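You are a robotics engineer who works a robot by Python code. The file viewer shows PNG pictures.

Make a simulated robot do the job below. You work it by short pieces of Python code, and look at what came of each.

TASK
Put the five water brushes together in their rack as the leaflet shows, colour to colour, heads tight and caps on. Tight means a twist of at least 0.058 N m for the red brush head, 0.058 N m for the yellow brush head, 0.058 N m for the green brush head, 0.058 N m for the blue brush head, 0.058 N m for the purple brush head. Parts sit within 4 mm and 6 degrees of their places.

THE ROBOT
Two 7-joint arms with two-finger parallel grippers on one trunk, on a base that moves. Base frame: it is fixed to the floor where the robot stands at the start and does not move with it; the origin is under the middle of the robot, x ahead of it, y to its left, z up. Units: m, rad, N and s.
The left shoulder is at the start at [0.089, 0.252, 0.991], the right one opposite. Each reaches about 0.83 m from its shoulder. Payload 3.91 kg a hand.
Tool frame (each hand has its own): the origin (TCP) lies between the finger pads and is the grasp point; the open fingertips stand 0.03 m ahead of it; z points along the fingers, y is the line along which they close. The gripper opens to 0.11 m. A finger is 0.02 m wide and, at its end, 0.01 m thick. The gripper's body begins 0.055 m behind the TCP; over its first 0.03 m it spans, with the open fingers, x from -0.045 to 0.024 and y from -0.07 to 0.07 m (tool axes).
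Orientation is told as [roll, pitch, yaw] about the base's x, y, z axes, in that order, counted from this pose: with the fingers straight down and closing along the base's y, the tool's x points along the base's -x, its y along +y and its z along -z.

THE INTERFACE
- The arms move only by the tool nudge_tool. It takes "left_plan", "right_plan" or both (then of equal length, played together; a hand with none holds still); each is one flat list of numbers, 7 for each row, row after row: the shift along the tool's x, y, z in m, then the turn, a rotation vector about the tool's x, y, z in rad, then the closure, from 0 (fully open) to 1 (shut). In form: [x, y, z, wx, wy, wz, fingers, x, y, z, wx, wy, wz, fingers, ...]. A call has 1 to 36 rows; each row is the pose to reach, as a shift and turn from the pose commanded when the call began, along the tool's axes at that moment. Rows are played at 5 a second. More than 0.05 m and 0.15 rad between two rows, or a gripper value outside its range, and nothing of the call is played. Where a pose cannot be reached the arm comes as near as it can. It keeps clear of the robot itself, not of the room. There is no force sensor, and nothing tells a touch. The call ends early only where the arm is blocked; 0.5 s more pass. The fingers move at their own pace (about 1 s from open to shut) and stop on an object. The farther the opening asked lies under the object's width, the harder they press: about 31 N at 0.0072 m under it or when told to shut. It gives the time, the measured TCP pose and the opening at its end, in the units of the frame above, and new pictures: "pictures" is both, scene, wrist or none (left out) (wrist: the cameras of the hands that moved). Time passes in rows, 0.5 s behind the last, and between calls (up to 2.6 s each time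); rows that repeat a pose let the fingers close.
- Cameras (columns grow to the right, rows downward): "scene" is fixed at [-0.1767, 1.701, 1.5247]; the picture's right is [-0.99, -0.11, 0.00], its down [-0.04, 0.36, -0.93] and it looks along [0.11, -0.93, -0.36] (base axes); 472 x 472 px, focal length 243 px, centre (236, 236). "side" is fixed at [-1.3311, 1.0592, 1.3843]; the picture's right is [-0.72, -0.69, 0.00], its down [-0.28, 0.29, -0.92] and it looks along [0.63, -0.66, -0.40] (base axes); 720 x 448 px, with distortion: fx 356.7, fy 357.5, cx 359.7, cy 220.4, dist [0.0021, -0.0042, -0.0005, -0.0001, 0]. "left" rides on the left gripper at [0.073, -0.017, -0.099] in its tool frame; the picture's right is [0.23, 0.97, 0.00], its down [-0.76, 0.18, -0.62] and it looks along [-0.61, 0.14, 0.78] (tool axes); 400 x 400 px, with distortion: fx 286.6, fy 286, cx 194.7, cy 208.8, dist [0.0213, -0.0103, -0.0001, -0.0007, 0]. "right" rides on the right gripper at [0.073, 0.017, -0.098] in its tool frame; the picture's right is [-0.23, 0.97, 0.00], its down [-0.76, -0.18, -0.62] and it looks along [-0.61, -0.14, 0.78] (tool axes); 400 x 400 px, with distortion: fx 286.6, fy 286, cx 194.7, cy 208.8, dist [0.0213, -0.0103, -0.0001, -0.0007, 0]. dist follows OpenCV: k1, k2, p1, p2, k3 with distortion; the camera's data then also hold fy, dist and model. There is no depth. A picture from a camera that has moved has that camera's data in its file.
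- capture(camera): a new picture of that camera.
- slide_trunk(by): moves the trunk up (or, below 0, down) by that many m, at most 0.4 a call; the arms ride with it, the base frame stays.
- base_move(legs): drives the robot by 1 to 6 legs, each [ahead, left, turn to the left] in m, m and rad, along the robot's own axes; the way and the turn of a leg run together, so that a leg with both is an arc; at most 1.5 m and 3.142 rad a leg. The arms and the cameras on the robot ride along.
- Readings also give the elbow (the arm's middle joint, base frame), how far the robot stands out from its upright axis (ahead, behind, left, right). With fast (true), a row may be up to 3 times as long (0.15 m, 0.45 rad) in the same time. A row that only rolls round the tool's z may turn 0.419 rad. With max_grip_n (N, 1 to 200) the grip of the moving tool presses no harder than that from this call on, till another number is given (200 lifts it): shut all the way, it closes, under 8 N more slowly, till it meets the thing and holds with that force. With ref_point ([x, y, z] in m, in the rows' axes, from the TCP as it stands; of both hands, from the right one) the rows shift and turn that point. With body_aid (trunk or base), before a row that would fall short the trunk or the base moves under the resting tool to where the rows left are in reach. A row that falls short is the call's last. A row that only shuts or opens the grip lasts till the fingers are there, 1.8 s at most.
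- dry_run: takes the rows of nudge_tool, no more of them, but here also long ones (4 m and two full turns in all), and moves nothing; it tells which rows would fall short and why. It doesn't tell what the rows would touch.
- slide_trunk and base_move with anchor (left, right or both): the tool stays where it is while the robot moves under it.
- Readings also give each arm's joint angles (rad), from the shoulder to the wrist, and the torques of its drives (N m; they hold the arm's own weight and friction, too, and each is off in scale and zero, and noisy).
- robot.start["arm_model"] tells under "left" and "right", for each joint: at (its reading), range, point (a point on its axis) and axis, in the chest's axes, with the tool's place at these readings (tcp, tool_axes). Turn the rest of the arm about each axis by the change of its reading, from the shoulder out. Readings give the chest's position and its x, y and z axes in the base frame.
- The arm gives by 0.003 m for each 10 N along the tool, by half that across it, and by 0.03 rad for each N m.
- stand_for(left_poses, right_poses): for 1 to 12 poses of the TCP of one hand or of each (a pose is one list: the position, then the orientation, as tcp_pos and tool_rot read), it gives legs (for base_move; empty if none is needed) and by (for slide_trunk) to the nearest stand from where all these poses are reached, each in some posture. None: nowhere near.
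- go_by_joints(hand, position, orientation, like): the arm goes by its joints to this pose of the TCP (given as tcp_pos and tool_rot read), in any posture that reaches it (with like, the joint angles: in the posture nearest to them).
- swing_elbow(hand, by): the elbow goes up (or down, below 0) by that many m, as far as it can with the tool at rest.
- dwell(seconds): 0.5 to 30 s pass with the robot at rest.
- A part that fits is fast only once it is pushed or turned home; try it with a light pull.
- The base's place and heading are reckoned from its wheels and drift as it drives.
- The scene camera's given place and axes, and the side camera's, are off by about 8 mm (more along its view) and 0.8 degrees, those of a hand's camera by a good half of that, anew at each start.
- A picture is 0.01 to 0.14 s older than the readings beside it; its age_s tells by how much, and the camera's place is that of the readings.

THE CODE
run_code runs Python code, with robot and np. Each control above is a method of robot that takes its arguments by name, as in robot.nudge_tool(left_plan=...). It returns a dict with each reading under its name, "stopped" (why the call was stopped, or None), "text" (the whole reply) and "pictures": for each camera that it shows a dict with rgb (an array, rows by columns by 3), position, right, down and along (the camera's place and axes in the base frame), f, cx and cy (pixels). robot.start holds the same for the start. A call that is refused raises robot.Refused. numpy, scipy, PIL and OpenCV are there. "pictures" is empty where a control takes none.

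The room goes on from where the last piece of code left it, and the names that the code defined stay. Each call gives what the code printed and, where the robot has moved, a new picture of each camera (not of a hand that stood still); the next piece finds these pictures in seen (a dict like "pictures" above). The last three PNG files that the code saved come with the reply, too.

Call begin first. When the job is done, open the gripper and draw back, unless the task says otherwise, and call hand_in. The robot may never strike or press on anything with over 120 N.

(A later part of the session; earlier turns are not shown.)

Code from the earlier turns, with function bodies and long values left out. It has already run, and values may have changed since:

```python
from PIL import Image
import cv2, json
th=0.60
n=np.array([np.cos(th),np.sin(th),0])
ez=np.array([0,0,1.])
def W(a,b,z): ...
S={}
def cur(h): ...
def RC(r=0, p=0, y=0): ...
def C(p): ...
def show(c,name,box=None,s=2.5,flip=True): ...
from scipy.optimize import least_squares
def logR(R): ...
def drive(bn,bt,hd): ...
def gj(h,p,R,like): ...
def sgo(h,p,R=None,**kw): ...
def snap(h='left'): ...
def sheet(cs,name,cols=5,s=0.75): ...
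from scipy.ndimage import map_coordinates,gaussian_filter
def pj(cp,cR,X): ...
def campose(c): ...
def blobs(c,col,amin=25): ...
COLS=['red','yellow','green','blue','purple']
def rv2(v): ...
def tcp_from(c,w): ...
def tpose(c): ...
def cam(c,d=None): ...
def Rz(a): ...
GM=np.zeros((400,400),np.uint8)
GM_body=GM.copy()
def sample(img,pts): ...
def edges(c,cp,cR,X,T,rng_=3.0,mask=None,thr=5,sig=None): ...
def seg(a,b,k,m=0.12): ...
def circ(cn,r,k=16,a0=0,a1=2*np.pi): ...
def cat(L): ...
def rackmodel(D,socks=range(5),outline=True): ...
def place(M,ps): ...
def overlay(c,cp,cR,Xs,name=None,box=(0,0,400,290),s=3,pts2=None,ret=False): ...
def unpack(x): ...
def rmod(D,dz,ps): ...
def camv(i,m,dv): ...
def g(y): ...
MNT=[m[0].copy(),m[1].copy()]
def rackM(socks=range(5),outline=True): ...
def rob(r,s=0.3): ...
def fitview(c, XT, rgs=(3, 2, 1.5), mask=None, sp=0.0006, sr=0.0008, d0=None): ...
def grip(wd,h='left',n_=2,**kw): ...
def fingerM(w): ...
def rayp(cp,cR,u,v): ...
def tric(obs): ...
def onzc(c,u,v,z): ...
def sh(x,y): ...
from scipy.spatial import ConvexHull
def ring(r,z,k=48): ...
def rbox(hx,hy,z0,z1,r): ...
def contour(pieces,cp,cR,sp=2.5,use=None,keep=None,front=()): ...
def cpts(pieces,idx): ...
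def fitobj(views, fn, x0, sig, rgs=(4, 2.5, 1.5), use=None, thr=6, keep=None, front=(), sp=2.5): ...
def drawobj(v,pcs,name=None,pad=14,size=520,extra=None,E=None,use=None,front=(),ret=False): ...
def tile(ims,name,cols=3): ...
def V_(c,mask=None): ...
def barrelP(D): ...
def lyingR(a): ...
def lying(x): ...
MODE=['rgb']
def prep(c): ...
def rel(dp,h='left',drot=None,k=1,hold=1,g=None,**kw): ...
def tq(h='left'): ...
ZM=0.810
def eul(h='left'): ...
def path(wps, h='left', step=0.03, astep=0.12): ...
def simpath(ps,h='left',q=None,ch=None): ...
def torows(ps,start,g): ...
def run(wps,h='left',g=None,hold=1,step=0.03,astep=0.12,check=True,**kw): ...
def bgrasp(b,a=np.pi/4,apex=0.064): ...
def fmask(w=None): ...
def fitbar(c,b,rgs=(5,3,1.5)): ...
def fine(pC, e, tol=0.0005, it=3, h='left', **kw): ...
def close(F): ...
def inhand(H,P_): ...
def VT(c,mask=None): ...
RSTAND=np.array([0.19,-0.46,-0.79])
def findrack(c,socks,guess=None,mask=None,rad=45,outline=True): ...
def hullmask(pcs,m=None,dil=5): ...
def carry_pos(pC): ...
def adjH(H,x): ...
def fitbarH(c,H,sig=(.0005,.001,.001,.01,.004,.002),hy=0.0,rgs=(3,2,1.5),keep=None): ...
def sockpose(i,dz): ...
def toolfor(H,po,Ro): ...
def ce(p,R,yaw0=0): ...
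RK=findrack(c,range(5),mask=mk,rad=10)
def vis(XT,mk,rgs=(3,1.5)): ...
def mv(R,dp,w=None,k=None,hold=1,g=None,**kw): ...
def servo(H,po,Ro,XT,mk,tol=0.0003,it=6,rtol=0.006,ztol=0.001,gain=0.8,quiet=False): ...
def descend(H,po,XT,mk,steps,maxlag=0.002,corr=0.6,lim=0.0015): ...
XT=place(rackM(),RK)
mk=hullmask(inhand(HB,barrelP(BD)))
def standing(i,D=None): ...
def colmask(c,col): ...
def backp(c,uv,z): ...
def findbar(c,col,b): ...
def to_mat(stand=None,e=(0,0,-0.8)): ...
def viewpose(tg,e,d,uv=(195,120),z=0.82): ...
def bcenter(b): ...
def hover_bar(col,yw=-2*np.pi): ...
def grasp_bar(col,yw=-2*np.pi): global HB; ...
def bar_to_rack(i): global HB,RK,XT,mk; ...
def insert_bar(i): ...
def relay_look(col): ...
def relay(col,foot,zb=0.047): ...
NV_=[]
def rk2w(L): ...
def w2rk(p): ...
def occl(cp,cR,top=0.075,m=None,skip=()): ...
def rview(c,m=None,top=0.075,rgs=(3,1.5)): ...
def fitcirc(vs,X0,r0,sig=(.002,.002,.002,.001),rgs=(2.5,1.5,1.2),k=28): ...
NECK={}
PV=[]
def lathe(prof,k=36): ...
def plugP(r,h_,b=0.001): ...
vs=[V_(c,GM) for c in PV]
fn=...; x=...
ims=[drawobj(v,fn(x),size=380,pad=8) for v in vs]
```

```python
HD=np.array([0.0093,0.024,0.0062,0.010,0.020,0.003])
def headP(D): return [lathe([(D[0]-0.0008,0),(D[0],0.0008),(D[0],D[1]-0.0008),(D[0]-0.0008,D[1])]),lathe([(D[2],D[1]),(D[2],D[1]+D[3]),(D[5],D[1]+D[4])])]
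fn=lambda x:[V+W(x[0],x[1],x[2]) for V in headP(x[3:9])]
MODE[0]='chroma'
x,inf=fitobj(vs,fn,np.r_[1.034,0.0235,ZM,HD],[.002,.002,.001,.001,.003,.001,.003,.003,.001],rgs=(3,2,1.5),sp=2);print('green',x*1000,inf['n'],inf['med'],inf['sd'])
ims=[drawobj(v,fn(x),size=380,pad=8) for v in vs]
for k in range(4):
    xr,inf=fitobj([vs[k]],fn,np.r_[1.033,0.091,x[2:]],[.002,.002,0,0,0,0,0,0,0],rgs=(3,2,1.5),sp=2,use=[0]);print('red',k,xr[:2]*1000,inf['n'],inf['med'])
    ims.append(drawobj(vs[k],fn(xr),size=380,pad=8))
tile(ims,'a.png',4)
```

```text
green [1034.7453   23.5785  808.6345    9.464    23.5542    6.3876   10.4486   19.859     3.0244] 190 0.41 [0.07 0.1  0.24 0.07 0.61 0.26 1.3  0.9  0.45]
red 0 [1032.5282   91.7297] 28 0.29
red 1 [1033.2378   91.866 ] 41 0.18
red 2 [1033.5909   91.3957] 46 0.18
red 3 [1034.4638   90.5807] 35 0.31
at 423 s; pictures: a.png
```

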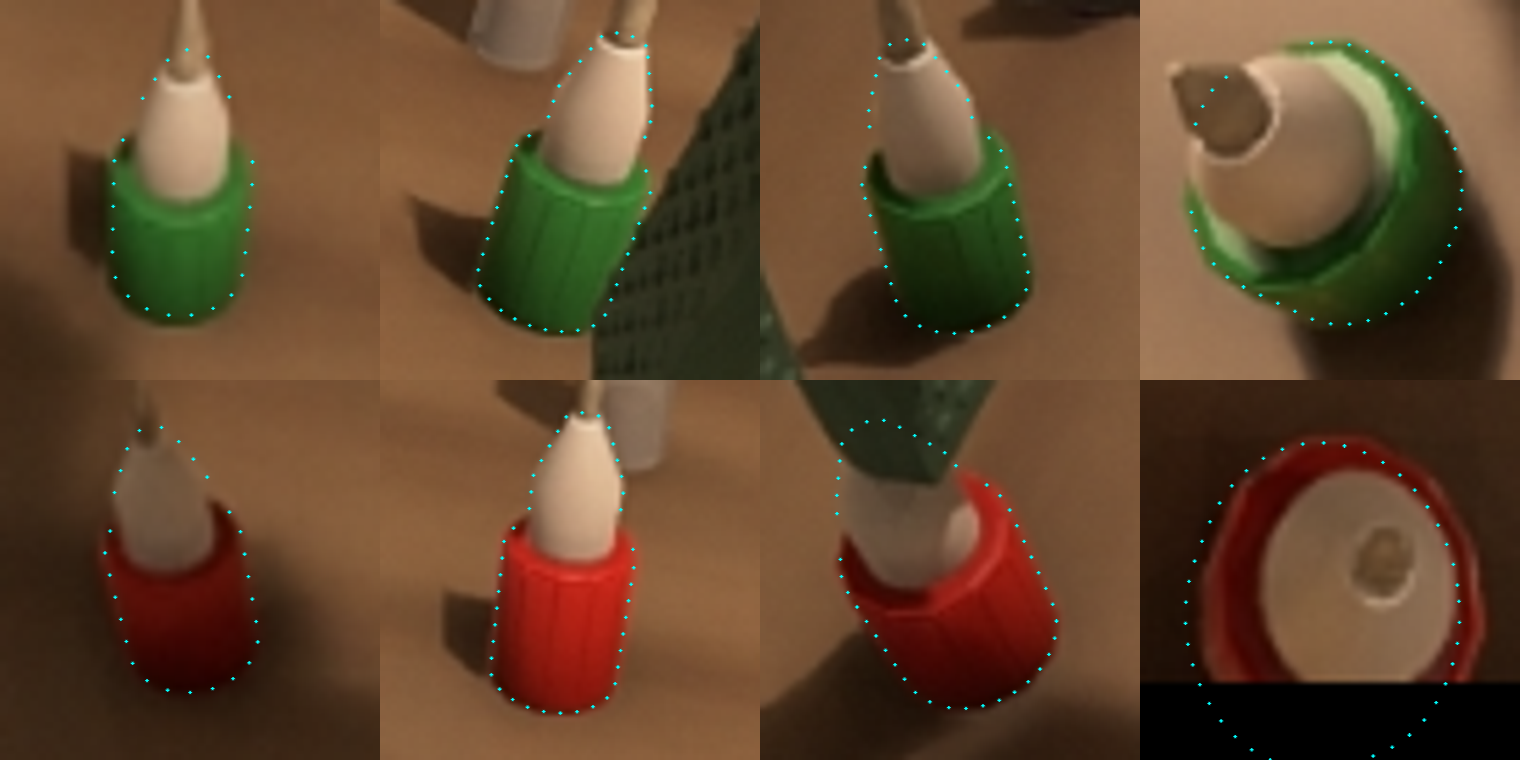

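```python
MAT=np.array([0.9592,0.0231,0.013])
def matp(dx,k): a=MAT[2];y=(2-k)*0.068;return MAT[:2]+np.array([dx*np.cos(a)-y*np.sin(a),dx*np.sin(a)+y*np.cos(a)])
HEADK=dict(blue=0,red=1,green=2,purple=3,yellow=4);CAPK=dict(green=0,purple=1,yellow=2,blue=3,red=4)
LEFT={('plug',k) for k in range(5)}|{('head',c_) for c_ in COLS}|{('cap',c_) for c_ in COLS}
TOPZ={i:0.073 for i in range(5)}
def partxy(it): return matp(0,it[1]) if it[0]=='plug' else (matp(0.075,HEADK[it[1]]) if it[0]=='head' else matp(0.149,CAPK[it[1]]))
def obstacles(skip=()):
    O=[]
    for it in LEFT:
        if it in skip: continue
        xy=partxy(it)
        prof={'plug':[(0.826,0.006)],'head':[(0.82,0.01),(0.83,0.01),(0.845,0.007),(0.858,0.003),(0.869,0.002)],'cap':[(0.82,0.009),(0.832,0.009),(0.844,0.009),(0.855,0.009)]}[it[0]]
        O+=[(np.r_[W(xy[0],xy[1],z),r],it) for z,r in prof]
    for i in range(5):
        if ('bar',i) in skip: continue
        O+=[(np.r_[rk2w([0,(2-i)*0.06,z]),0.010],('bar',i)) for z in np.arange(TOPZ[i]-0.007,0,-0.012)]
    # leaflet edge and face, mug rim
    for u in np.linspace(0,1,12):
        for tt in np.linspace(0,-0.43,12): O.append((np.r_[W(0.982+0.14*u+MAT[0]-0.952,MAT[1]-0.245+tt,0.805+0.27*u),0.005],'leaflet'))
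    for a in np.linspace(0,6.28,12): O.append((np.r_[rk2w([0.15+0.045*np.cos(a),-0.02+0.045*np.sin(a),0.03]),0.01],'mug'))
    return np.array([o[0] for o in O]),[o[1] for o in O]
def boxes(w):
    b=[]
    for s_ in(-1,1):
        b+=[((0,s_*(w/2+0.005),0.021),(0.01,0.005,0.007)),((0,s_*(w/2+0.0105),-0.0205),(0.01,0.0105,0.0345))]
    b+=[((-0.0105,0,-0.07),(0.0345,0.072,0.015)),((0,0,-0.15),(0.06,0.08,0.065)),((0.075,-0.017,-0.105),(0.03,0.03,0.03))]
    return np.array([x[0] for x in b]),np.array([x[1] for x in b])
def clearance(ps,ws,skip=()):
    O,names=obstacles(skip);best=(9,None)
    pa,Ra=cur('left');dense=[]
    for p,R in ps:
        rv=logR(Ra.T@R)
        dense+=[(pa+(p-pa)*u,Ra@rv2(rv*u)) for u in(0.33,0.66,1)];pa,Ra=p,R
    for w in ws:
        bc,bh=boxes(w)
        for p,R in dense:
            L=(O[:,:3]-p)@R;d=np.linalg.norm(np.maximum(np.abs(L[:,None]-bc[None])-bh[None],0),axis=2).min(1)-O[:,3]
            k=d.argmin()
            if d[k]<best[0]:best=(round(float(d[k]),4),names[k],np.round(C(p),3))
    return best
_run=run
def run(wps,g=None,skip=(),minclear=0.006,**kw):
    w0=S['left_grip_width'];ws=[w0] if g is None else list(np.linspace(w0,0.11*(1-g),3))
    cl=clearance(path(wps),ws,skip)
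    if cl[0]<minclear: raise RuntimeError('too close %s'%(cl,))
    return _run(wps,g=g,**kw)
PD=dict(r=0.0057,h=0.0085)
def plugAt(x): return [V+W(x[0],x[1],x[2]) for V in plugP(x[3],x[4])]
def search(v,fn,x0,score,rad=0.016,use=None):
    c,cp,cR,mask=v;pcs=fn(x0);X,T=cpts(pcs,contour(pcs,cp,cR,2,use=use));best=(-1e9,None)
    uv=pj(cp,cR,X);d=pj(cp,cR,X+T*1e-4)-uv;d/=np.linalg.norm(d,axis=1)[:,None];nr=np.stack([d[:,1],-d[:,0]],1)
    if ((uv-uv.mean(0))*nr).sum()<0:nr=-nr
    img=gaussian_filter(score.astype(float),0.8)
    for a in np.arange(-rad,rad+1e-9,0.001):
        for b in np.arange(-rad,rad+1e-9,0.001):
            uv=pj(cp,cR,X+W(a,b,0));ui=np.clip(np.round(uv).astype(int),0,399);ok=mask[ui[:,1],ui[:,0]]==0
            i_=uv-1.8*nr;o_=uv+1.8*nr
            s_=(np.clip(map_coordinates(img,[i_[:,1],i_[:,0]],order=1)-map_coordinates(img,[o_[:,1],o_[:,0]],order=1),-0.7,0.7)*ok).mean()
            if s_>best[0]:best=(s_,(a,b))
    x=np.array(x0,float);x[:2]+=best[1];return x,round(best[0],2)
def findplug(c,xy,rad=0.016):
    v=V_(c,fmask());x0=np.r_[xy,0.8224,PD['r'],PD['h']];sc_=None
    if rad: x0,sc_=search(v,plugAt,x0,-np.log(c['rgb'].astype(float)[...,:2].mean(2)+5),rad)
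    MODE[0]='rgb';x,inf=fitobj([v],plugAt,x0,[.002,.002,0,.0002,0],rgs=(2.5,1.5,1.2),sp=1.5,thr=4)
    print('plug',np.round(x*1000,2),sc_,inf['n'],inf['med']);return x[:2],drawobj(v,plugAt(x),size=400,pad=22)
ZPG=0.8516
def hover_plug(k):
    xy=matp(0,k);p0=C(cur('left')[0]);e=(0,0,0)
    run([((p0[0],p0[1],max(p0[2],0.94)),None),((xy[0]-0.012,xy[1],0.94),(0,0,eul()[2])),(None,e)],g=1-0.05/0.11)
    xy2,im0=findplug(snap(),xy);MAT[:2]+=xy2-xy
    run([((xy2[0],xy2[1],ZPG+0.014),e,0.02)],g=1-0.028/0.11,skip=[('plug',k)])
    c=fine(np.r_[xy2,ZPG+0.014],e,0.0008,1);xy3,im1=findplug(c,xy2,0.003);MAT[:2]+=xy3-xy2
    tile([im0,im1],'a.png')
hover_plug(4)
```

```text
plug [ 960.87 -112.66  822.4     5.87    8.5 ] 0.57 34 0.11
plug [ 960.87 -112.59  822.4     5.94    8.5 ] 0.37 46 0.16
at 430 s; pictures: scene, left, side, a.png
```

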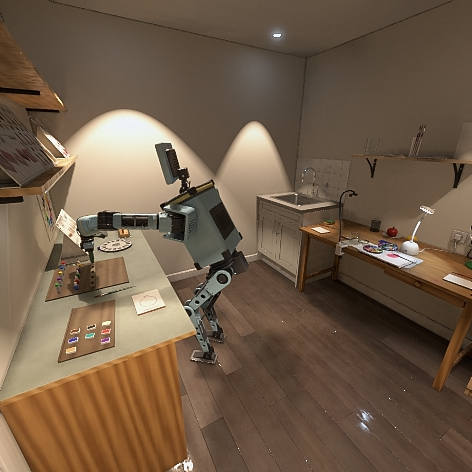

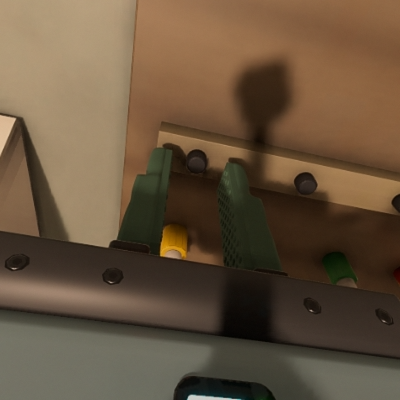

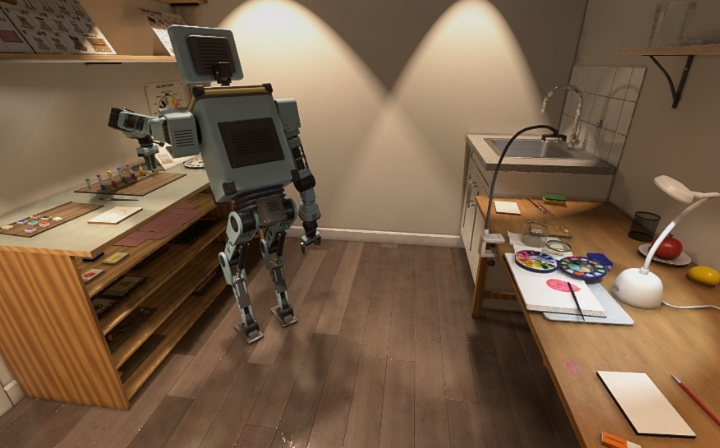

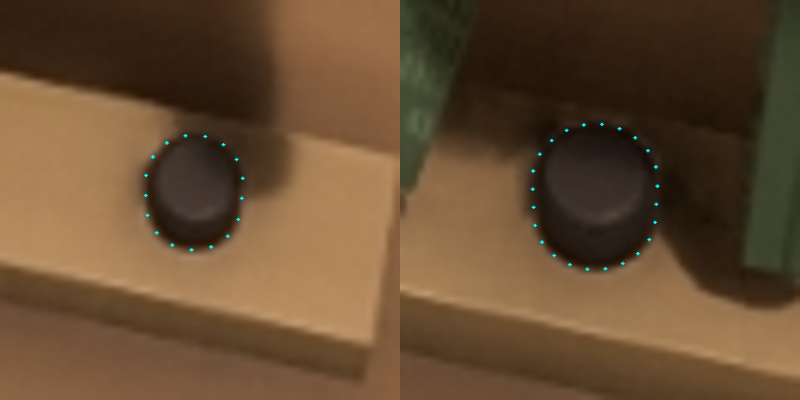

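```python
PD['r']=0.0059
UP=np.diag([1.,-1,-1])
def plugFull(r=None,rs=0.0036,ls=0.009): return plugP(r or PD['r'],PD['h'])+[lathe([(rs,0.0005),(rs,-ls+0.001),(rs-0.0008,-ls)])]
def grasp_plug(k):
    global HP
    xy=matp(0,k);e=(0,0,0);p=np.r_[xy,ZPG]
    fine(p+[0,0,0.004],e,0.0008,1);c0=fine(p,e,0.0006,2)
    xy0,im0=findplug(c0,xy,0);tp,tR=tpose(c0);o=tR.T@(W(*xy0,0.8224)-tp);print('before',o*1000)
    if abs(o[1])>0.0006: mv(tR,tR@np.array([0,o[1]*0.8,0]))
    w=close(15);c1=snap();tp,tR=tpose(c1);z1=tp[2]-0.8224;print('w',w,'z',z1*1000)
    HP=(np.array([o[0],0,(o[2]+z1)/2]),UP.copy())
    assert 0.0095<w<0.0135,w
    rel([0,0,0.015],k=5);rel([0,0,0.04],k=3);c2=snap();LEFT.discard(('plug',k));print('w',S['left_grip_width'])
    tile([im0,drawobj(VT(c1),inhand(HP,plugFull()),size=500,pad=18),drawobj(VT(c2),inhand(HP,plugFull()),size=500,pad=18)],'a.png');return c2
c2=grasp_plug(4)
```

```text
plug [ 961.03 -113.09  822.4     5.84    8.5 ] None 49 0.11
before [ 0.2365  0.2122 29.4076]
w 0.0108 z 30.136245527175976
w 0.0108
at 436 s; pictures: scene, left, side, a.png
```

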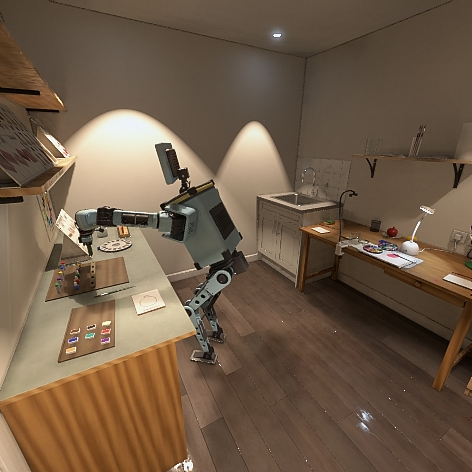

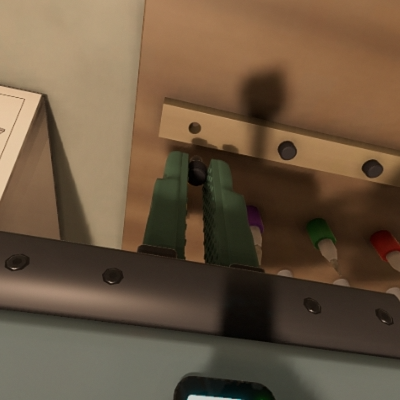

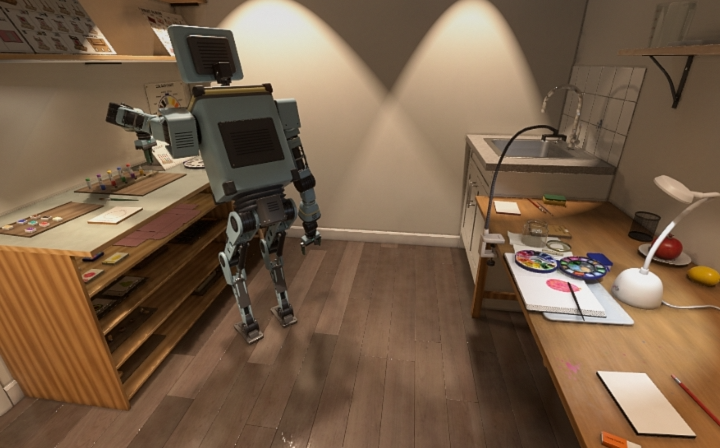

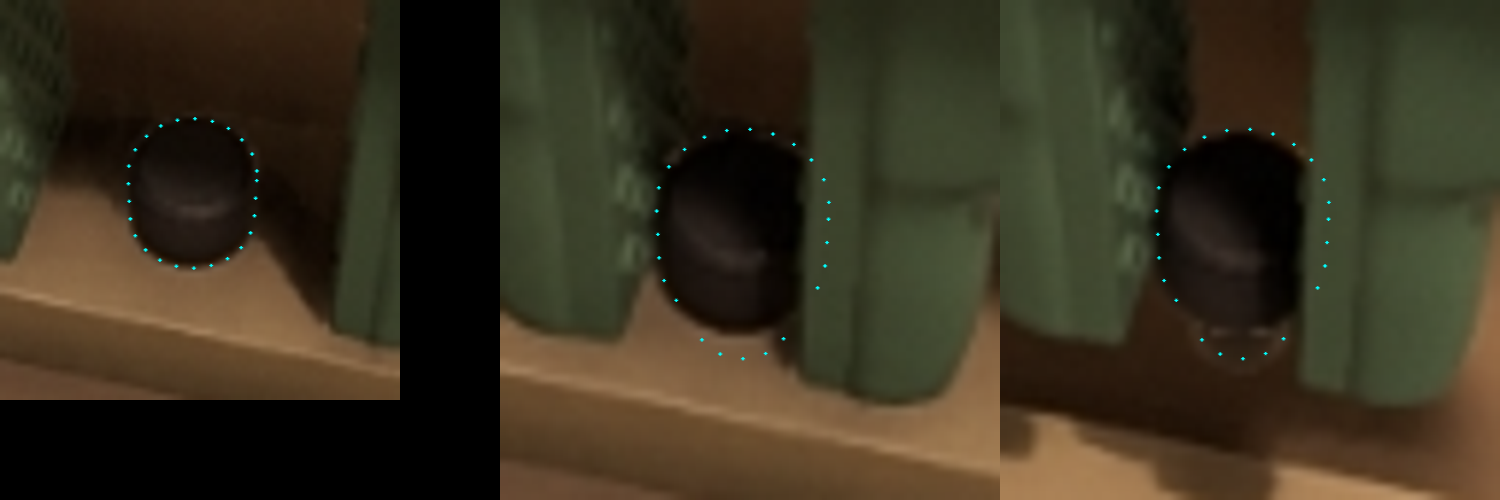

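```python
def to_rack(H,pcs,zc=1.02,tt=-0.67):
    global RK
    e=eul();p0=C(cur('left')[0]);pc=carry_pos([RK[0]-0.04,RK[1]+0.0,zc])
    run([((p0[0],p0[1],max(p0[2],0.95)),None),(pc,(0,0,e[2])),(None,(0,0,0))])
    drive(*RSTAND)
    c=snap();mk=hullmask(inhand(H,pcs));RK=findrack(c,[],mask=mk,rad=30);return c
c=to_rack(HP,plugFull())
im0=overlay(c,*cam(c),place(rackM([]),RK)[0],s=2)
MODE[0]='rgb'
fn=lambda x:inhand(adjH(HP,np.r_[x[:3],0,0,0]),plugFull(x[3],x[4],x[5]))
x,inf=fitobj([VT(c,GM_body)],fn,[0,0,0,0.0059,0.0036,0.011],[0,0.0003,0,0,.0005,.003],rgs=(2.5,1.5,1.2),sp=1.2,use=[1],front=[1],keep=lambda X,x:X[:,2]>HP[0][2]+0.006);print(x*1000,inf['n'],inf['med'])
tile([im0,drawobj(VT(c),fn(x),size=580,pad=14)],'a.png')
```

```text
base [ 0.1988 -0.4429 -0.799 ] 
dots ['red', 'yellow', 'green', 'blue', 'purple'] [ 0.7511 -0.6718  0.8399 -0.0047]
rack [ 0.7514 -0.6717  0.8392 -0.0048] 119 0.1
[ 0.     -0.0793  0.      5.9     3.1385 11.1336] 19 0.48
at 443 s; pictures: scene, right, left, side, a.png
```

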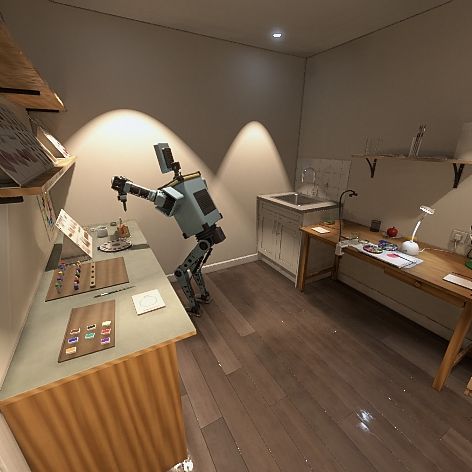

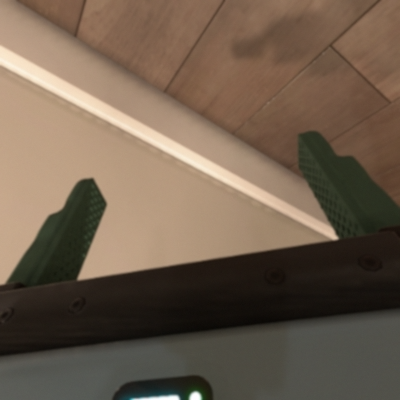

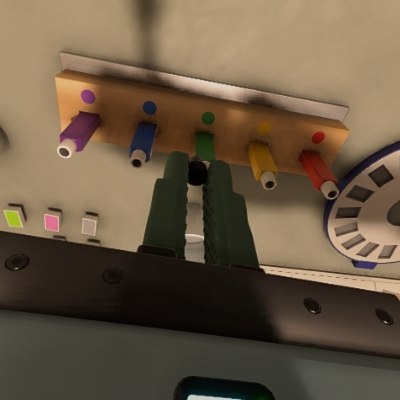

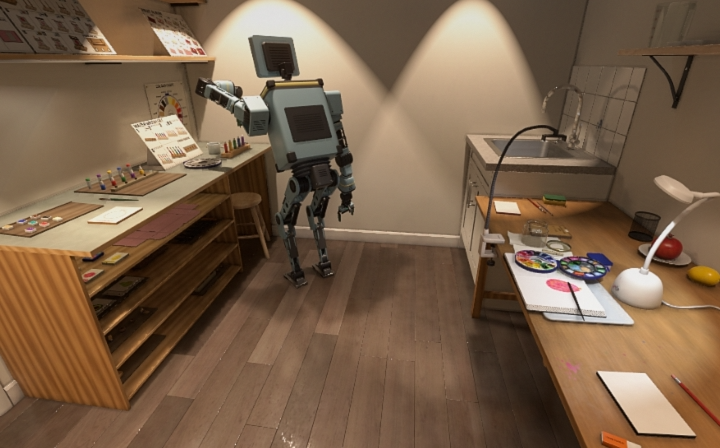

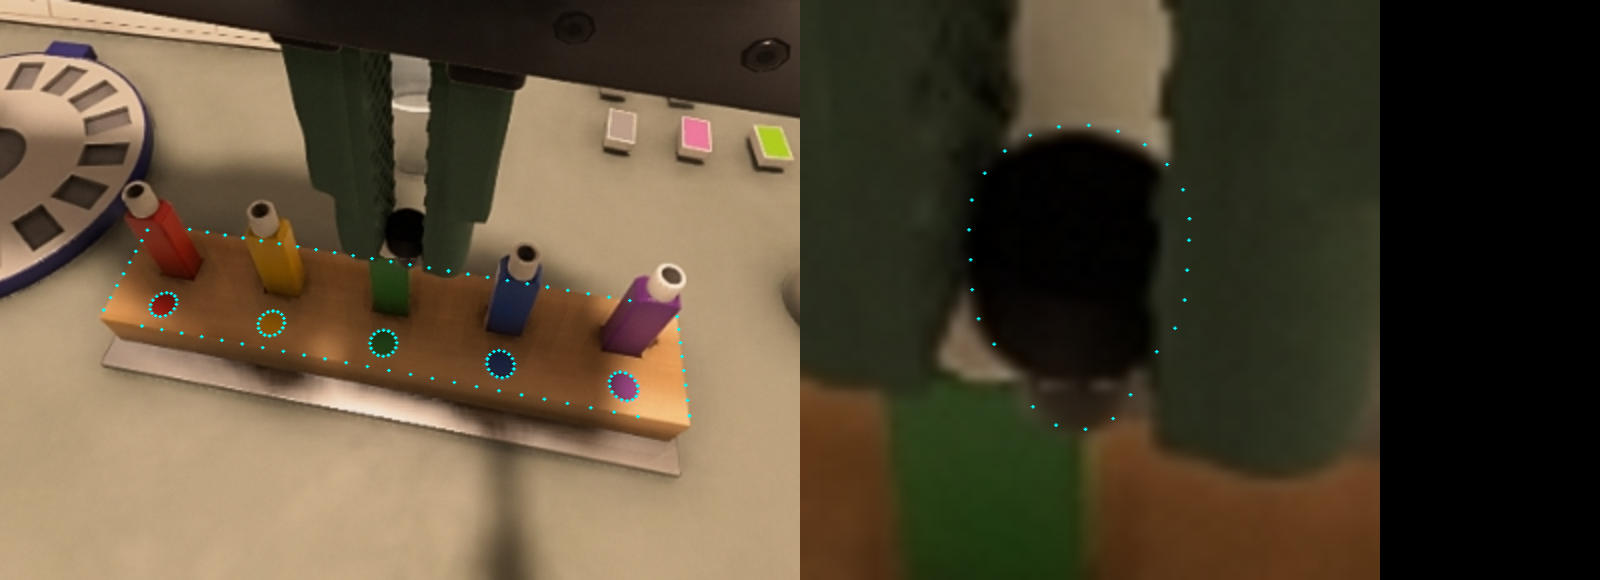

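```python
def plugFull(r=None,rs=0.0032,ls=0.0115): return plugP(r or PD['r'],PD['h'])+[lathe([(rs,0.0005),(rs,-ls+0.001),(rs-0.0008,-ls)])]
OPEN=[0,1,2,3,4]
def vis(XT,mk,rgs=(3,1.5)):
    MODE[0]='rgb';c=snap();p,R,d,q_=fitview(c,XT,rgs,occl(*cam(c),VTOP[0],mk) if VTOP[0] else mk);return c,p,R,q_
VTOP=[0.075]
def upright(i,dz,yaw=0.0):
    # part frame upright over neck i; tool yaw in the counter frame
    return rk2w(NECK[i]+[0,0,dz]),RC(0,0,yaw)@UP.T
def hover_neck(i,H,pcs,dz0,dz1,yaw=0.0,bore=True):
    global RK,XT,mk
    mk=hullmask(inhand(H,pcs));pC,e=ce(*toolfor(H,*upright(i,dz0,yaw)),yaw)
    zt=max(pC[2],C(cur('left')[0])[2])
    run([((pC[0]-0.012,pC[1],zt),e),((pC[0]-0.012,pC[1],pC[2]),e,0.02)])
    c=snap();RK=findrack(c,[],mask=occl(*cam(c),VTOP[0],mk),rad=6);v=rview(c,mk,VTOP[0]);ims=[]
    if bore:
        x,q_=fitcirc([v],rk2w(NECK[i]),0.0039,sig=(.001,.001,0,.0002));nw=w2rk(x[:3]);print('bore shift',np.round((nw-NECK[i])*1000,2),q_);NECK[i]=nw
        uv=pj(v[1],v[2],x[:3])[0].astype(int);ims.append(overlay(c,v[1],v[2],circ(x[:3],x[3],24)[0],box=(uv[0]-30,uv[1]-30,uv[0]+30,uv[1]+30),s=8))
    XT=place(rackM([]),RK)
    pC,e=ce(*toolfor(H,*upright(i,dz1+0.004,yaw)),yaw)
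    run([((pC[0],pC[1],C(cur('left')[0])[2]),e),(pC,e,0.01)],skip=[('bar',i)])
    c,p,R=servo(H,*upright(i,dz1,yaw),XT,mk,tol=0.00025,gain=0.6,it=8,quiet=True)
    v=(c,p+R@MNT[0],R@MNT[1]);ims.append(viewboth(c,p,R,H,pcs,i));tile(ims,'a.png')
def viewboth(c,p,R,H,pcs,i,size=480,pad=22):
    ex=(np.r_[circ(rk2w(NECK[i]),0.006,30)[0],circ(rk2w(NECK[i]-[0,0,0.014]),0.006,30)[0]]-p)@R
    return drawobj(VT(c),inhand(H,pcs),size=size,pad=pad,extra=ex)
hover_neck(0,HP,plugFull(),0.045,0.0145)
```

```text
dots ['red', 'green'] [ 0.7518 -0.6727  0.8392 -0.0066]
rack [ 0.752  -0.6726  0.8394 -0.0048] 78 0.07
bore shift [-0.06 -0.16  0.  ] (17, 0.03)
  servo [ 0.01 -0.39  0.03] [1.  0.2 3.7] (75, 0.13)
at 451 s; pictures: scene, left, side, a.png
```

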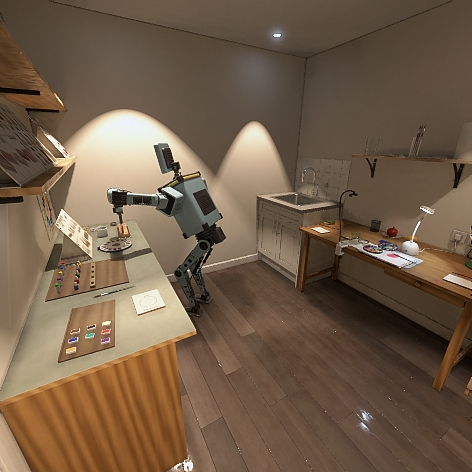

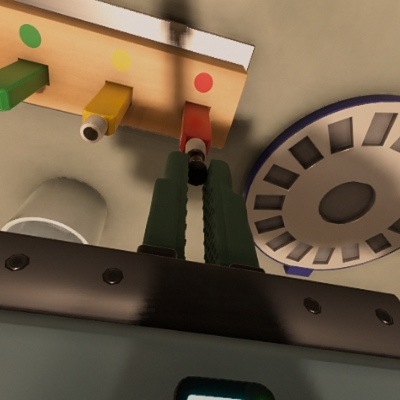

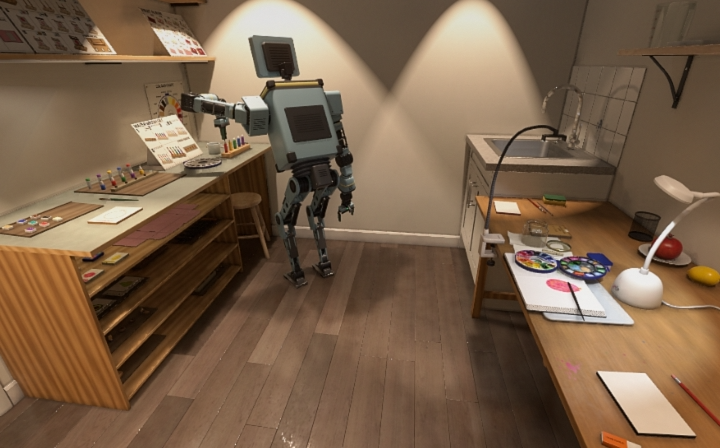

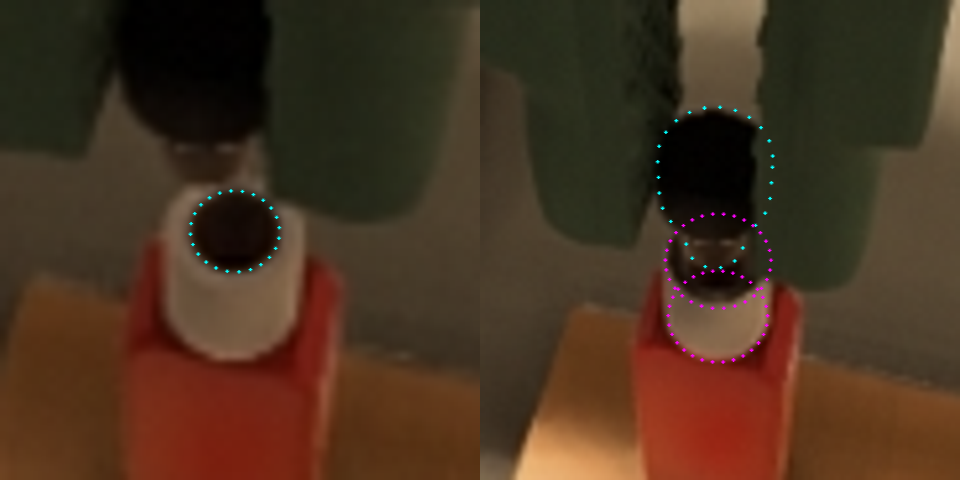

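```python
i=0;po=upright(i,0)[0];ims=[]
c,p,R,lag=descend(HP,po,XT,mk,[0.002]*3,maxlag=0.0015,corr=0.5);ims.append(viewboth(c,p,R,HP,plugFull(),i))
if lag<0.0015:
    c,p,R,lag=descend(HP,po,XT,mk,[0.002]*3+[0.001]*4,maxlag=0.0015,corr=0.4);ims.append(viewboth(c,p,R,HP,plugFull(),i))
tile(ims,'a.png')
```

```text
at [-0.69  0.89 12.94] lag 0.5 [12.57 -4.03  7.49 -0.82 -0.09  0.1 ] (75, 0.12)
  at [ 0.28  0.43 10.72] lag 0.3 [13.12 -4.17  7.02 -0.48 -0.05  0.13] (75, 0.15)
  at [-0.18 -0.63  9.51] lag 1.1 [12.69 -2.96  7.34 -0.09 -0.12  0.14] (75, 0.1)
  at [-0.04 -0.14  7.11] lag -0.4 [12.93 -3.15  7.35  0.11 -0.09  0.1 ] (75, 0.12)
  at [-0.04 -0.04  4.75] lag -0.8 [12.97 -3.35  7.42 -0.06 -0.09  0.17] (75, 0.11)
  at [-0.19 -0.07  2.79] lag -0.7 [12.98 -3.64  7.5  -0.21 -0.1   0.14] (75, 0.14)
  at [-0.13 -0.05  1.52] lag -1.0 [13.09 -3.26  7.5  -0.19 -0.13  0.15] (75, 0.14)
  at [-0.26 -0.07  0.38] lag -1.1 [13.28 -3.44  7.72  0.13 -0.05  0.09] (75, 0.13)
  at [ 0.14 -0.3  -0.07] lag -0.6 [14.16 -3.18  7.84  0.07 -0.04  0.08] (75, 0.15)
  at [ 0.1  -0.46 -0.47] lag 0.0 [12.59 -3.13  6.92  0.36 -0.02  0.02] (75, 0.13)
at 456 s; pictures: scene, left, side, a.png
```

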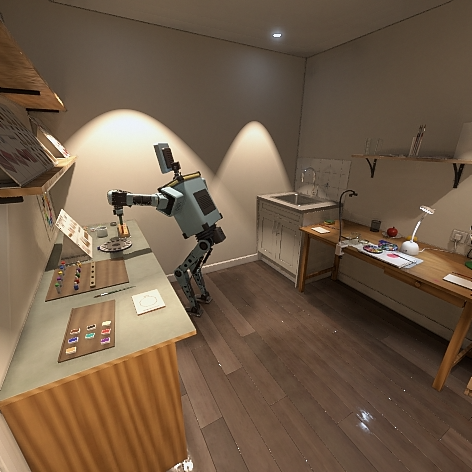

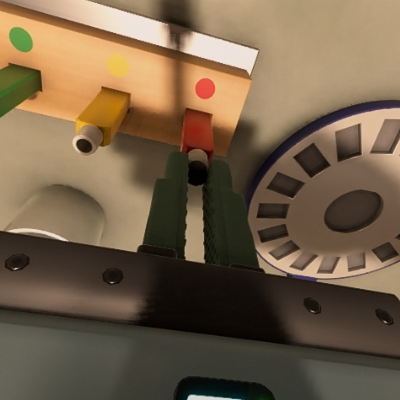

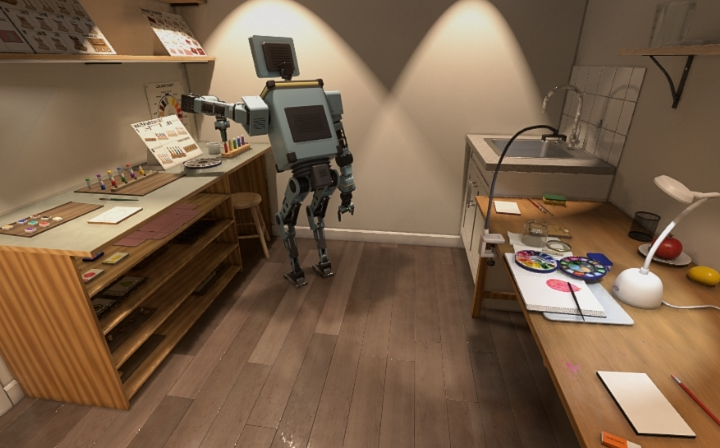

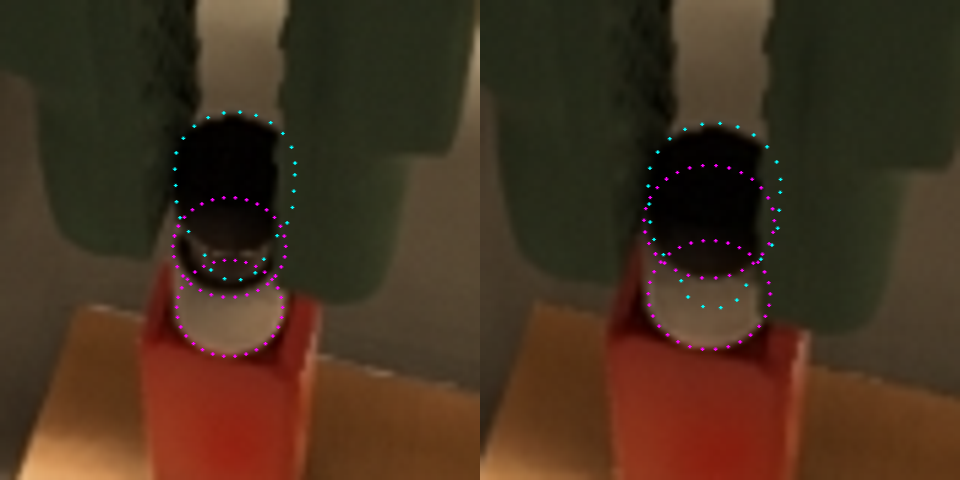

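```python
c,p,R,lag=descend(HP,po,XT,mk,[0.001]*4,maxlag=0.01,corr=0);cA=c
imA=viewboth(c,p,R,HP,plugFull(),i,pad=50,size=600)
c,p,R,lag=descend(HP,po,XT,mk,[-0.002]*4,maxlag=0.01,corr=0);cB=c
tile([imA,viewboth(c,p,R,HP,plugFull(),i,pad=50,size=600)],'a.png')
```

```text
at [ 0.05 -0.56 -0.53] lag 0.9 [11.22 -3.76  6.21  0.07 -0.03  0.09] (75, 0.13)
  at [-0.01 -0.8  -0.63] lag 1.8 [10.33 -3.7   5.48 -0.17 -0.02  0.1 ] (75, 0.13)
  at [ 0.06 -0.82 -0.65] lag 2.8 [10.71 -3.94  5.34  0.16 -0.01  0.08] (75, 0.15)
  at [-0.2  -1.12 -0.3 ] lag 4.2 [ 9.01 -3.98  4.53  0.14 -0.01  0.3 ] (75, 0.14)
  at [-0.73 -0.85 -0.53] lag -2.2 [10.59 -3.57  5.34  0.63 -0.03  0.19] (75, 0.12)
  at [-0.24 -0.21 -0.45] lag -4.1 [12.01 -2.88  6.77 -0.26 -0.01  0.1 ] (75, 0.13)
  at [-0.34  0.21  0.33] lag -5.4 [13.31 -3.79  7.74 -0.71  0.    0.06] (75, 0.14)
  at [-0.5   0.16  2.76] lag -4.9 [13.7  -3.18  7.77 -0.13 -0.03  0.07] (75, 0.11)
at 460 s; pictures: scene, left, side, a.png
```

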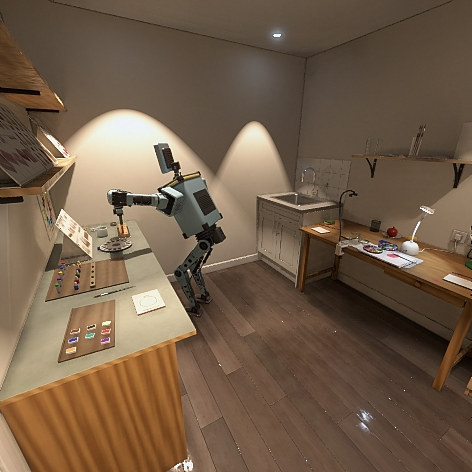

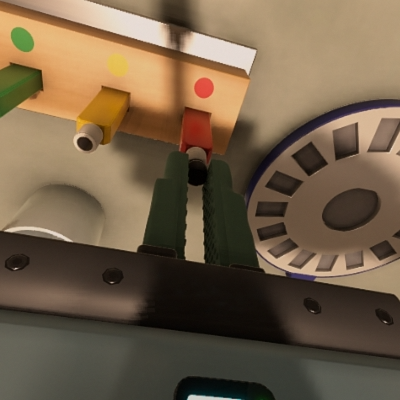

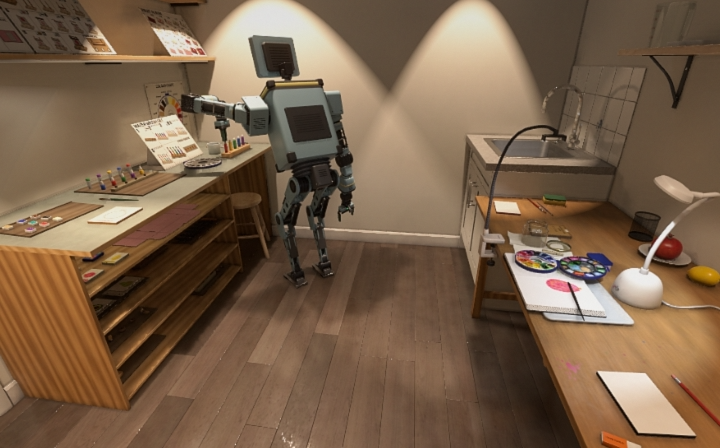

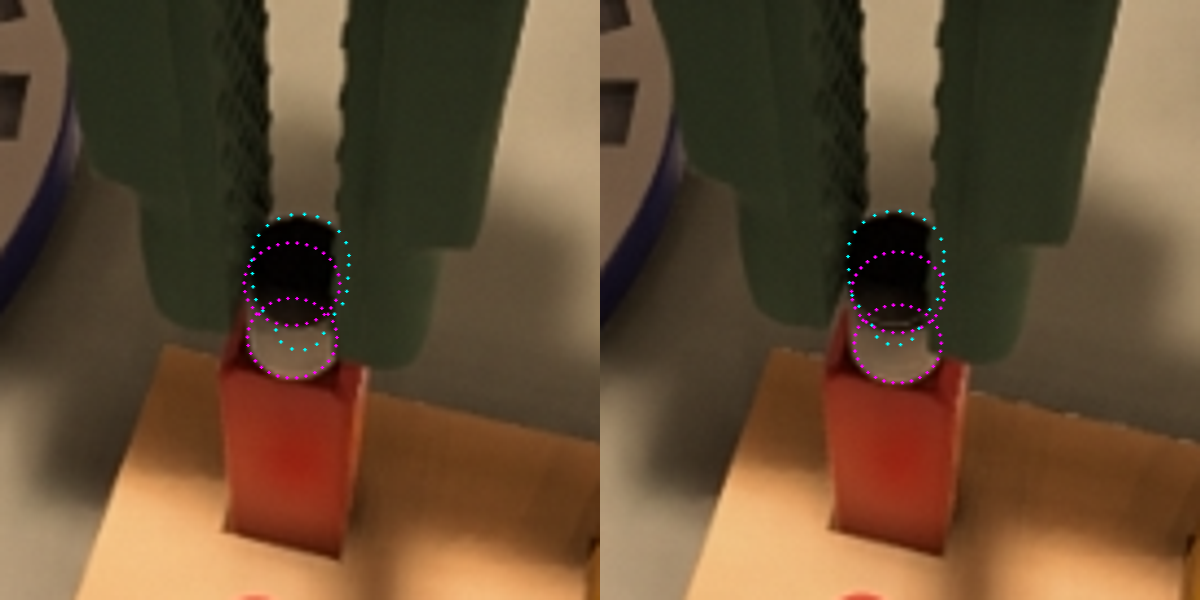

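```python
def checkplug(i):
    c=snap();v=rview(c,None,0.082);X=w2rk(rk2w(NECK[i]))
    def fn(x): 
        o=rk2w(NECK[i]+x[:3]);return [V+o for V in plugP(PD['r'],PD['h'])]
    x,inf=fitobj([v],fn,np.zeros(3),[.001,.001,.0002],rgs=(2.5,1.5,1.2),sp=1.5,thr=5);print('plug offset',np.round(x*1000,2),inf['n'],inf['med'])
    return drawobj(v,fn(x),size=480,pad=35)
def release_plug(i):
    grip(0.017,max_grip_n=15);grip(0.03);p,R=cur('left');mv(R,ez*0.02,k=4);mv(R,ez*0.012-n*0.012,k=2)
    TOPZ[i]=0.082;return checkplug(i)
c,p,R,lag=descend(HP,po,XT,mk,[0.002,0.001,0.0007],maxlag=0.0006,corr=0.4)
release_plug(0).save('a.png')
```

```text
at [-0.34  0.16  0.6 ] lag -0.2 [12.91 -3.73  7.54 -0.23 -0.13  0.11] (75, 0.14)
  at [-1.08 -0.67 -0.21] lag 0.0 [13.18 -3.88  7.58 -0.32 -0.08  0.06] (75, 0.12)
  at [-0.45  0.12 -0.34] lag 0.6 [13.49 -3.28  7.48  0.1  -0.05  0.11] (75, 0.13)
plug offset [-0.74  0.04 -0.04] 43 0.22
at 465 s; pictures: scene, left, side, a.png
```

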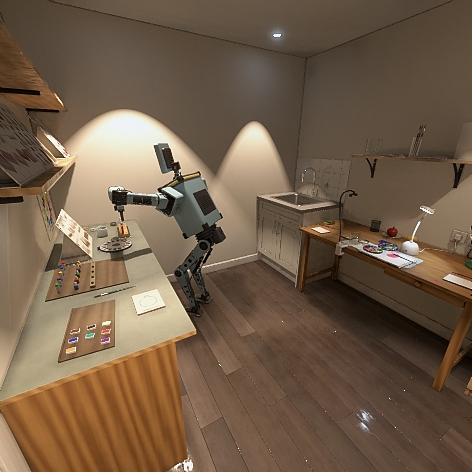

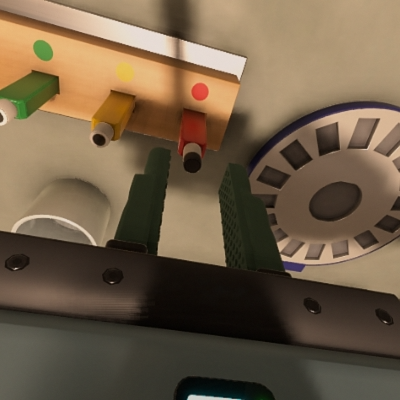

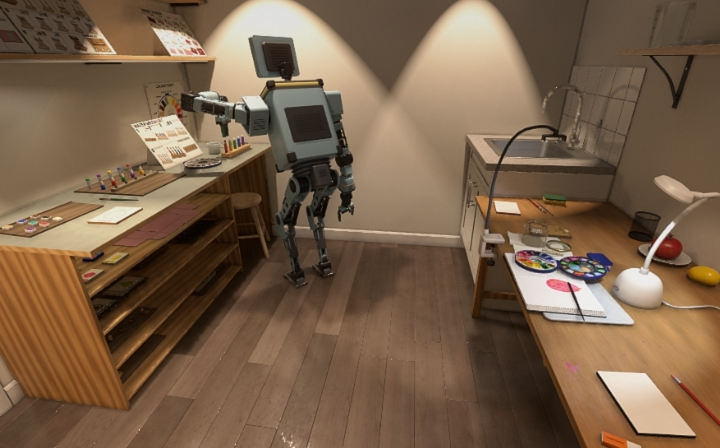

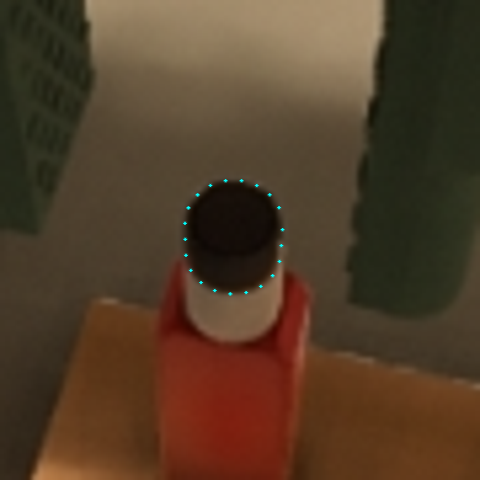

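```python
def fetch_plug(k,i):
    to_mat(e=(0,0,0));hover_plug(k);grasp_plug(k);Image.open('a.png').save('b.png')
    VTOP[0]=0.082;c=to_rack(HP,plugFull())
    hover_neck(i,HP,plugFull(),0.045,0.0135)
def insert_plug(i):
    po=upright(i,0)[0]
    c,p,R,lag=descend(HP,po,XT,mk,[0.002,0.002,0.003,0.003,0.002],maxlag=0.0018,corr=0.35)
    im=viewboth(c,p,R,HP,plugFull(),i)
    dz=(p+R@HP[0]-po)[2]
    if dz>0.004: print('NOT IN',dz);im.save('c.png');return False
    c,p,R,lag=descend(HP,po,XT,mk,[0.001]*6,maxlag=0.0017,corr=0.3)
    mv(R,ez*max(lag-0.0006,0))
    tile([im,release_plug(i)],'c.png');return True
fetch_plug(3,1)
```

```text
base [ 0.3044  0.0959 -0.806 ] 
plug [965.88 -43.72 822.4    5.85   8.5 ] 0.7 34 0.05
plug [965.47 -42.99 822.4    5.92   8.5 ] 0.41 44 0.11
plug [965.54 -43.24 822.4    5.84   8.5 ] None 50 0.14
before [ 0.0621  0.0659 29.4388]
w 0.0106 z 29.398031241377186
w 0.0106
base [ 0.2018 -0.4436 -0.801 ] 
dots ['red', 'green', 'blue', 'purple'] [ 0.7571 -0.6661  0.8394 -0.0017]
rack [ 0.757  -0.666   0.8399 -0.0013] 139 0.1
dots ['red', 'green', 'blue'] [ 0.7558 -0.6658  0.8399 -0.0019]
rack [ 0.7559 -0.6658  0.8399 -0.0017] 99 0.09
bore shift [-0.1  -0.04  0.  ] (12, 0.08)
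  servo [ 0.33  0.07 -0.83] [1.3 0.4 1.1] (98, 0.11)
at 496 s; pictures: scene, left, side, b.png, a.png
```

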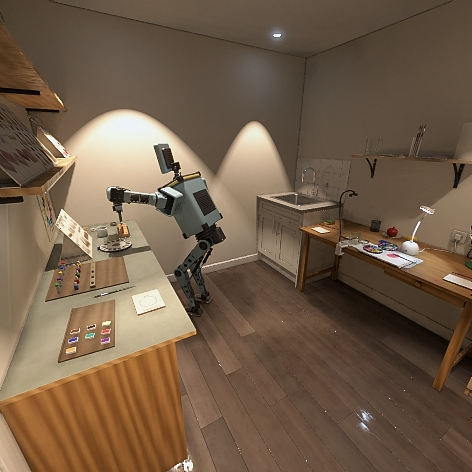

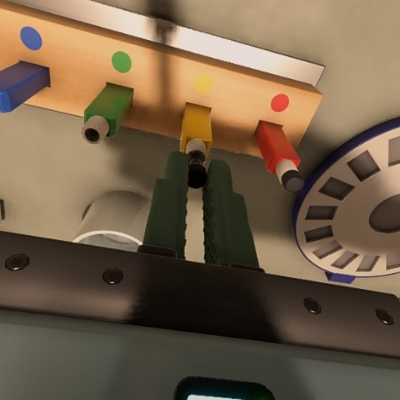

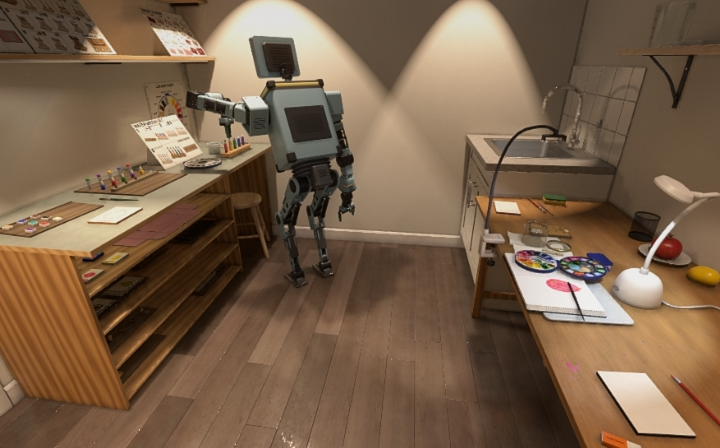

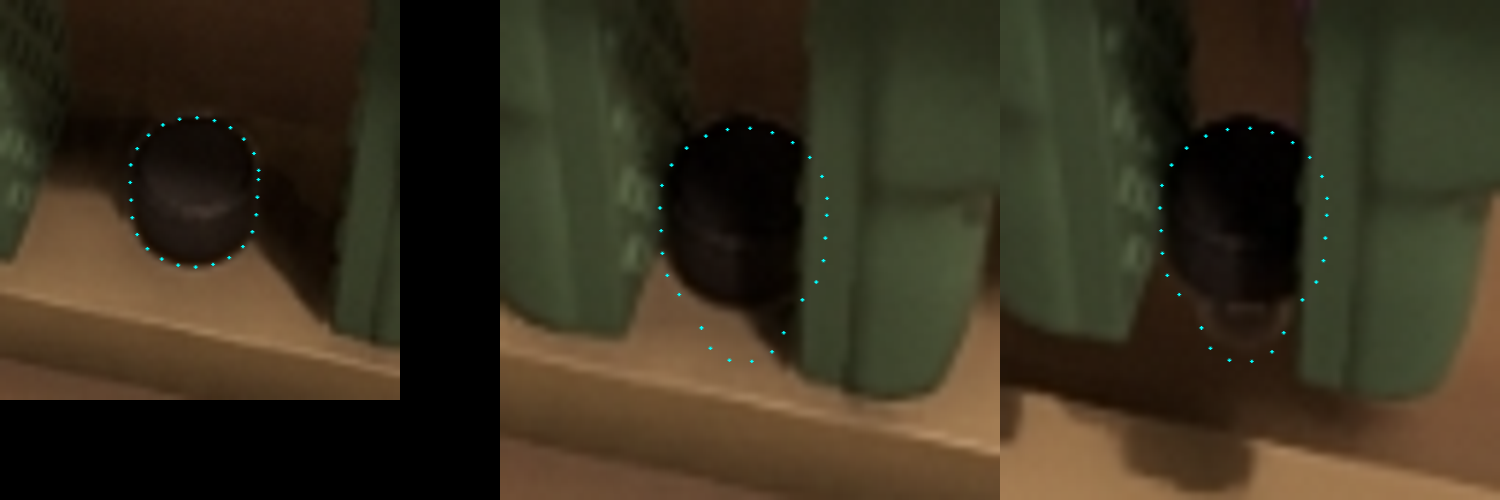

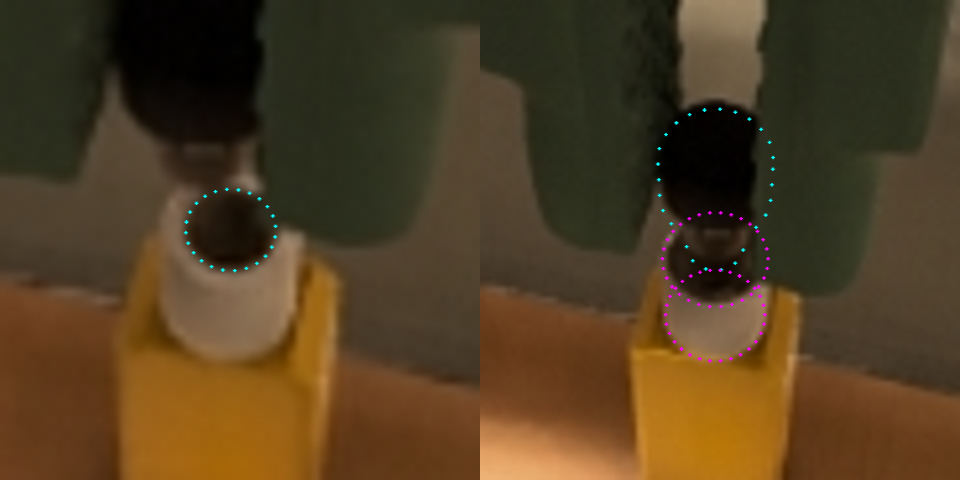

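```python
def fitplugH(c):
    global HP
    MODE[0]='rgb'
    fn=lambda x:inhand((HP[0]+x[:3],rv2([0,x[3],0])@HP[1]),plugFull(0.0058))
    x,inf=fitobj([VT(c,GM_body)],fn,np.zeros(4),[0.001,0.0001,0,0.01],rgs=(3,2,1.2),sp=1.0,front=[1],thr=5,
        keep=lambda X,x:(np.abs(X[:,1]-0.0003)<0.0038)&((X[:,0]-HP[0][0]<-0.002)|(X[:,2]>HP[0][2]+0.008)))
    print('plug in hand',np.round(x*1000,2),inf['n'],inf['med']);HP=(HP[0]+x[:3],HP[1])
    return drawobj(VT(c),fn(x),size=480,pad=14)
c=snap();im=fitplugH(c)
i=1;c,p,R=servo(HP,*upright(i,0.0135),XT,mk,tol=0.00025,gain=0.6,it=8,quiet=True)
tile([im,viewboth(c,p,R,HP,plugFull(),i)],'a.png')
```

```text
plug in hand [-1.07  0.02  0.   -1.77] 35 0.19
  servo [0.56 0.56 0.07] [1.4 0.1 1.9] (98, 0.11)
at 500 s; pictures: scene, side, a.png
```

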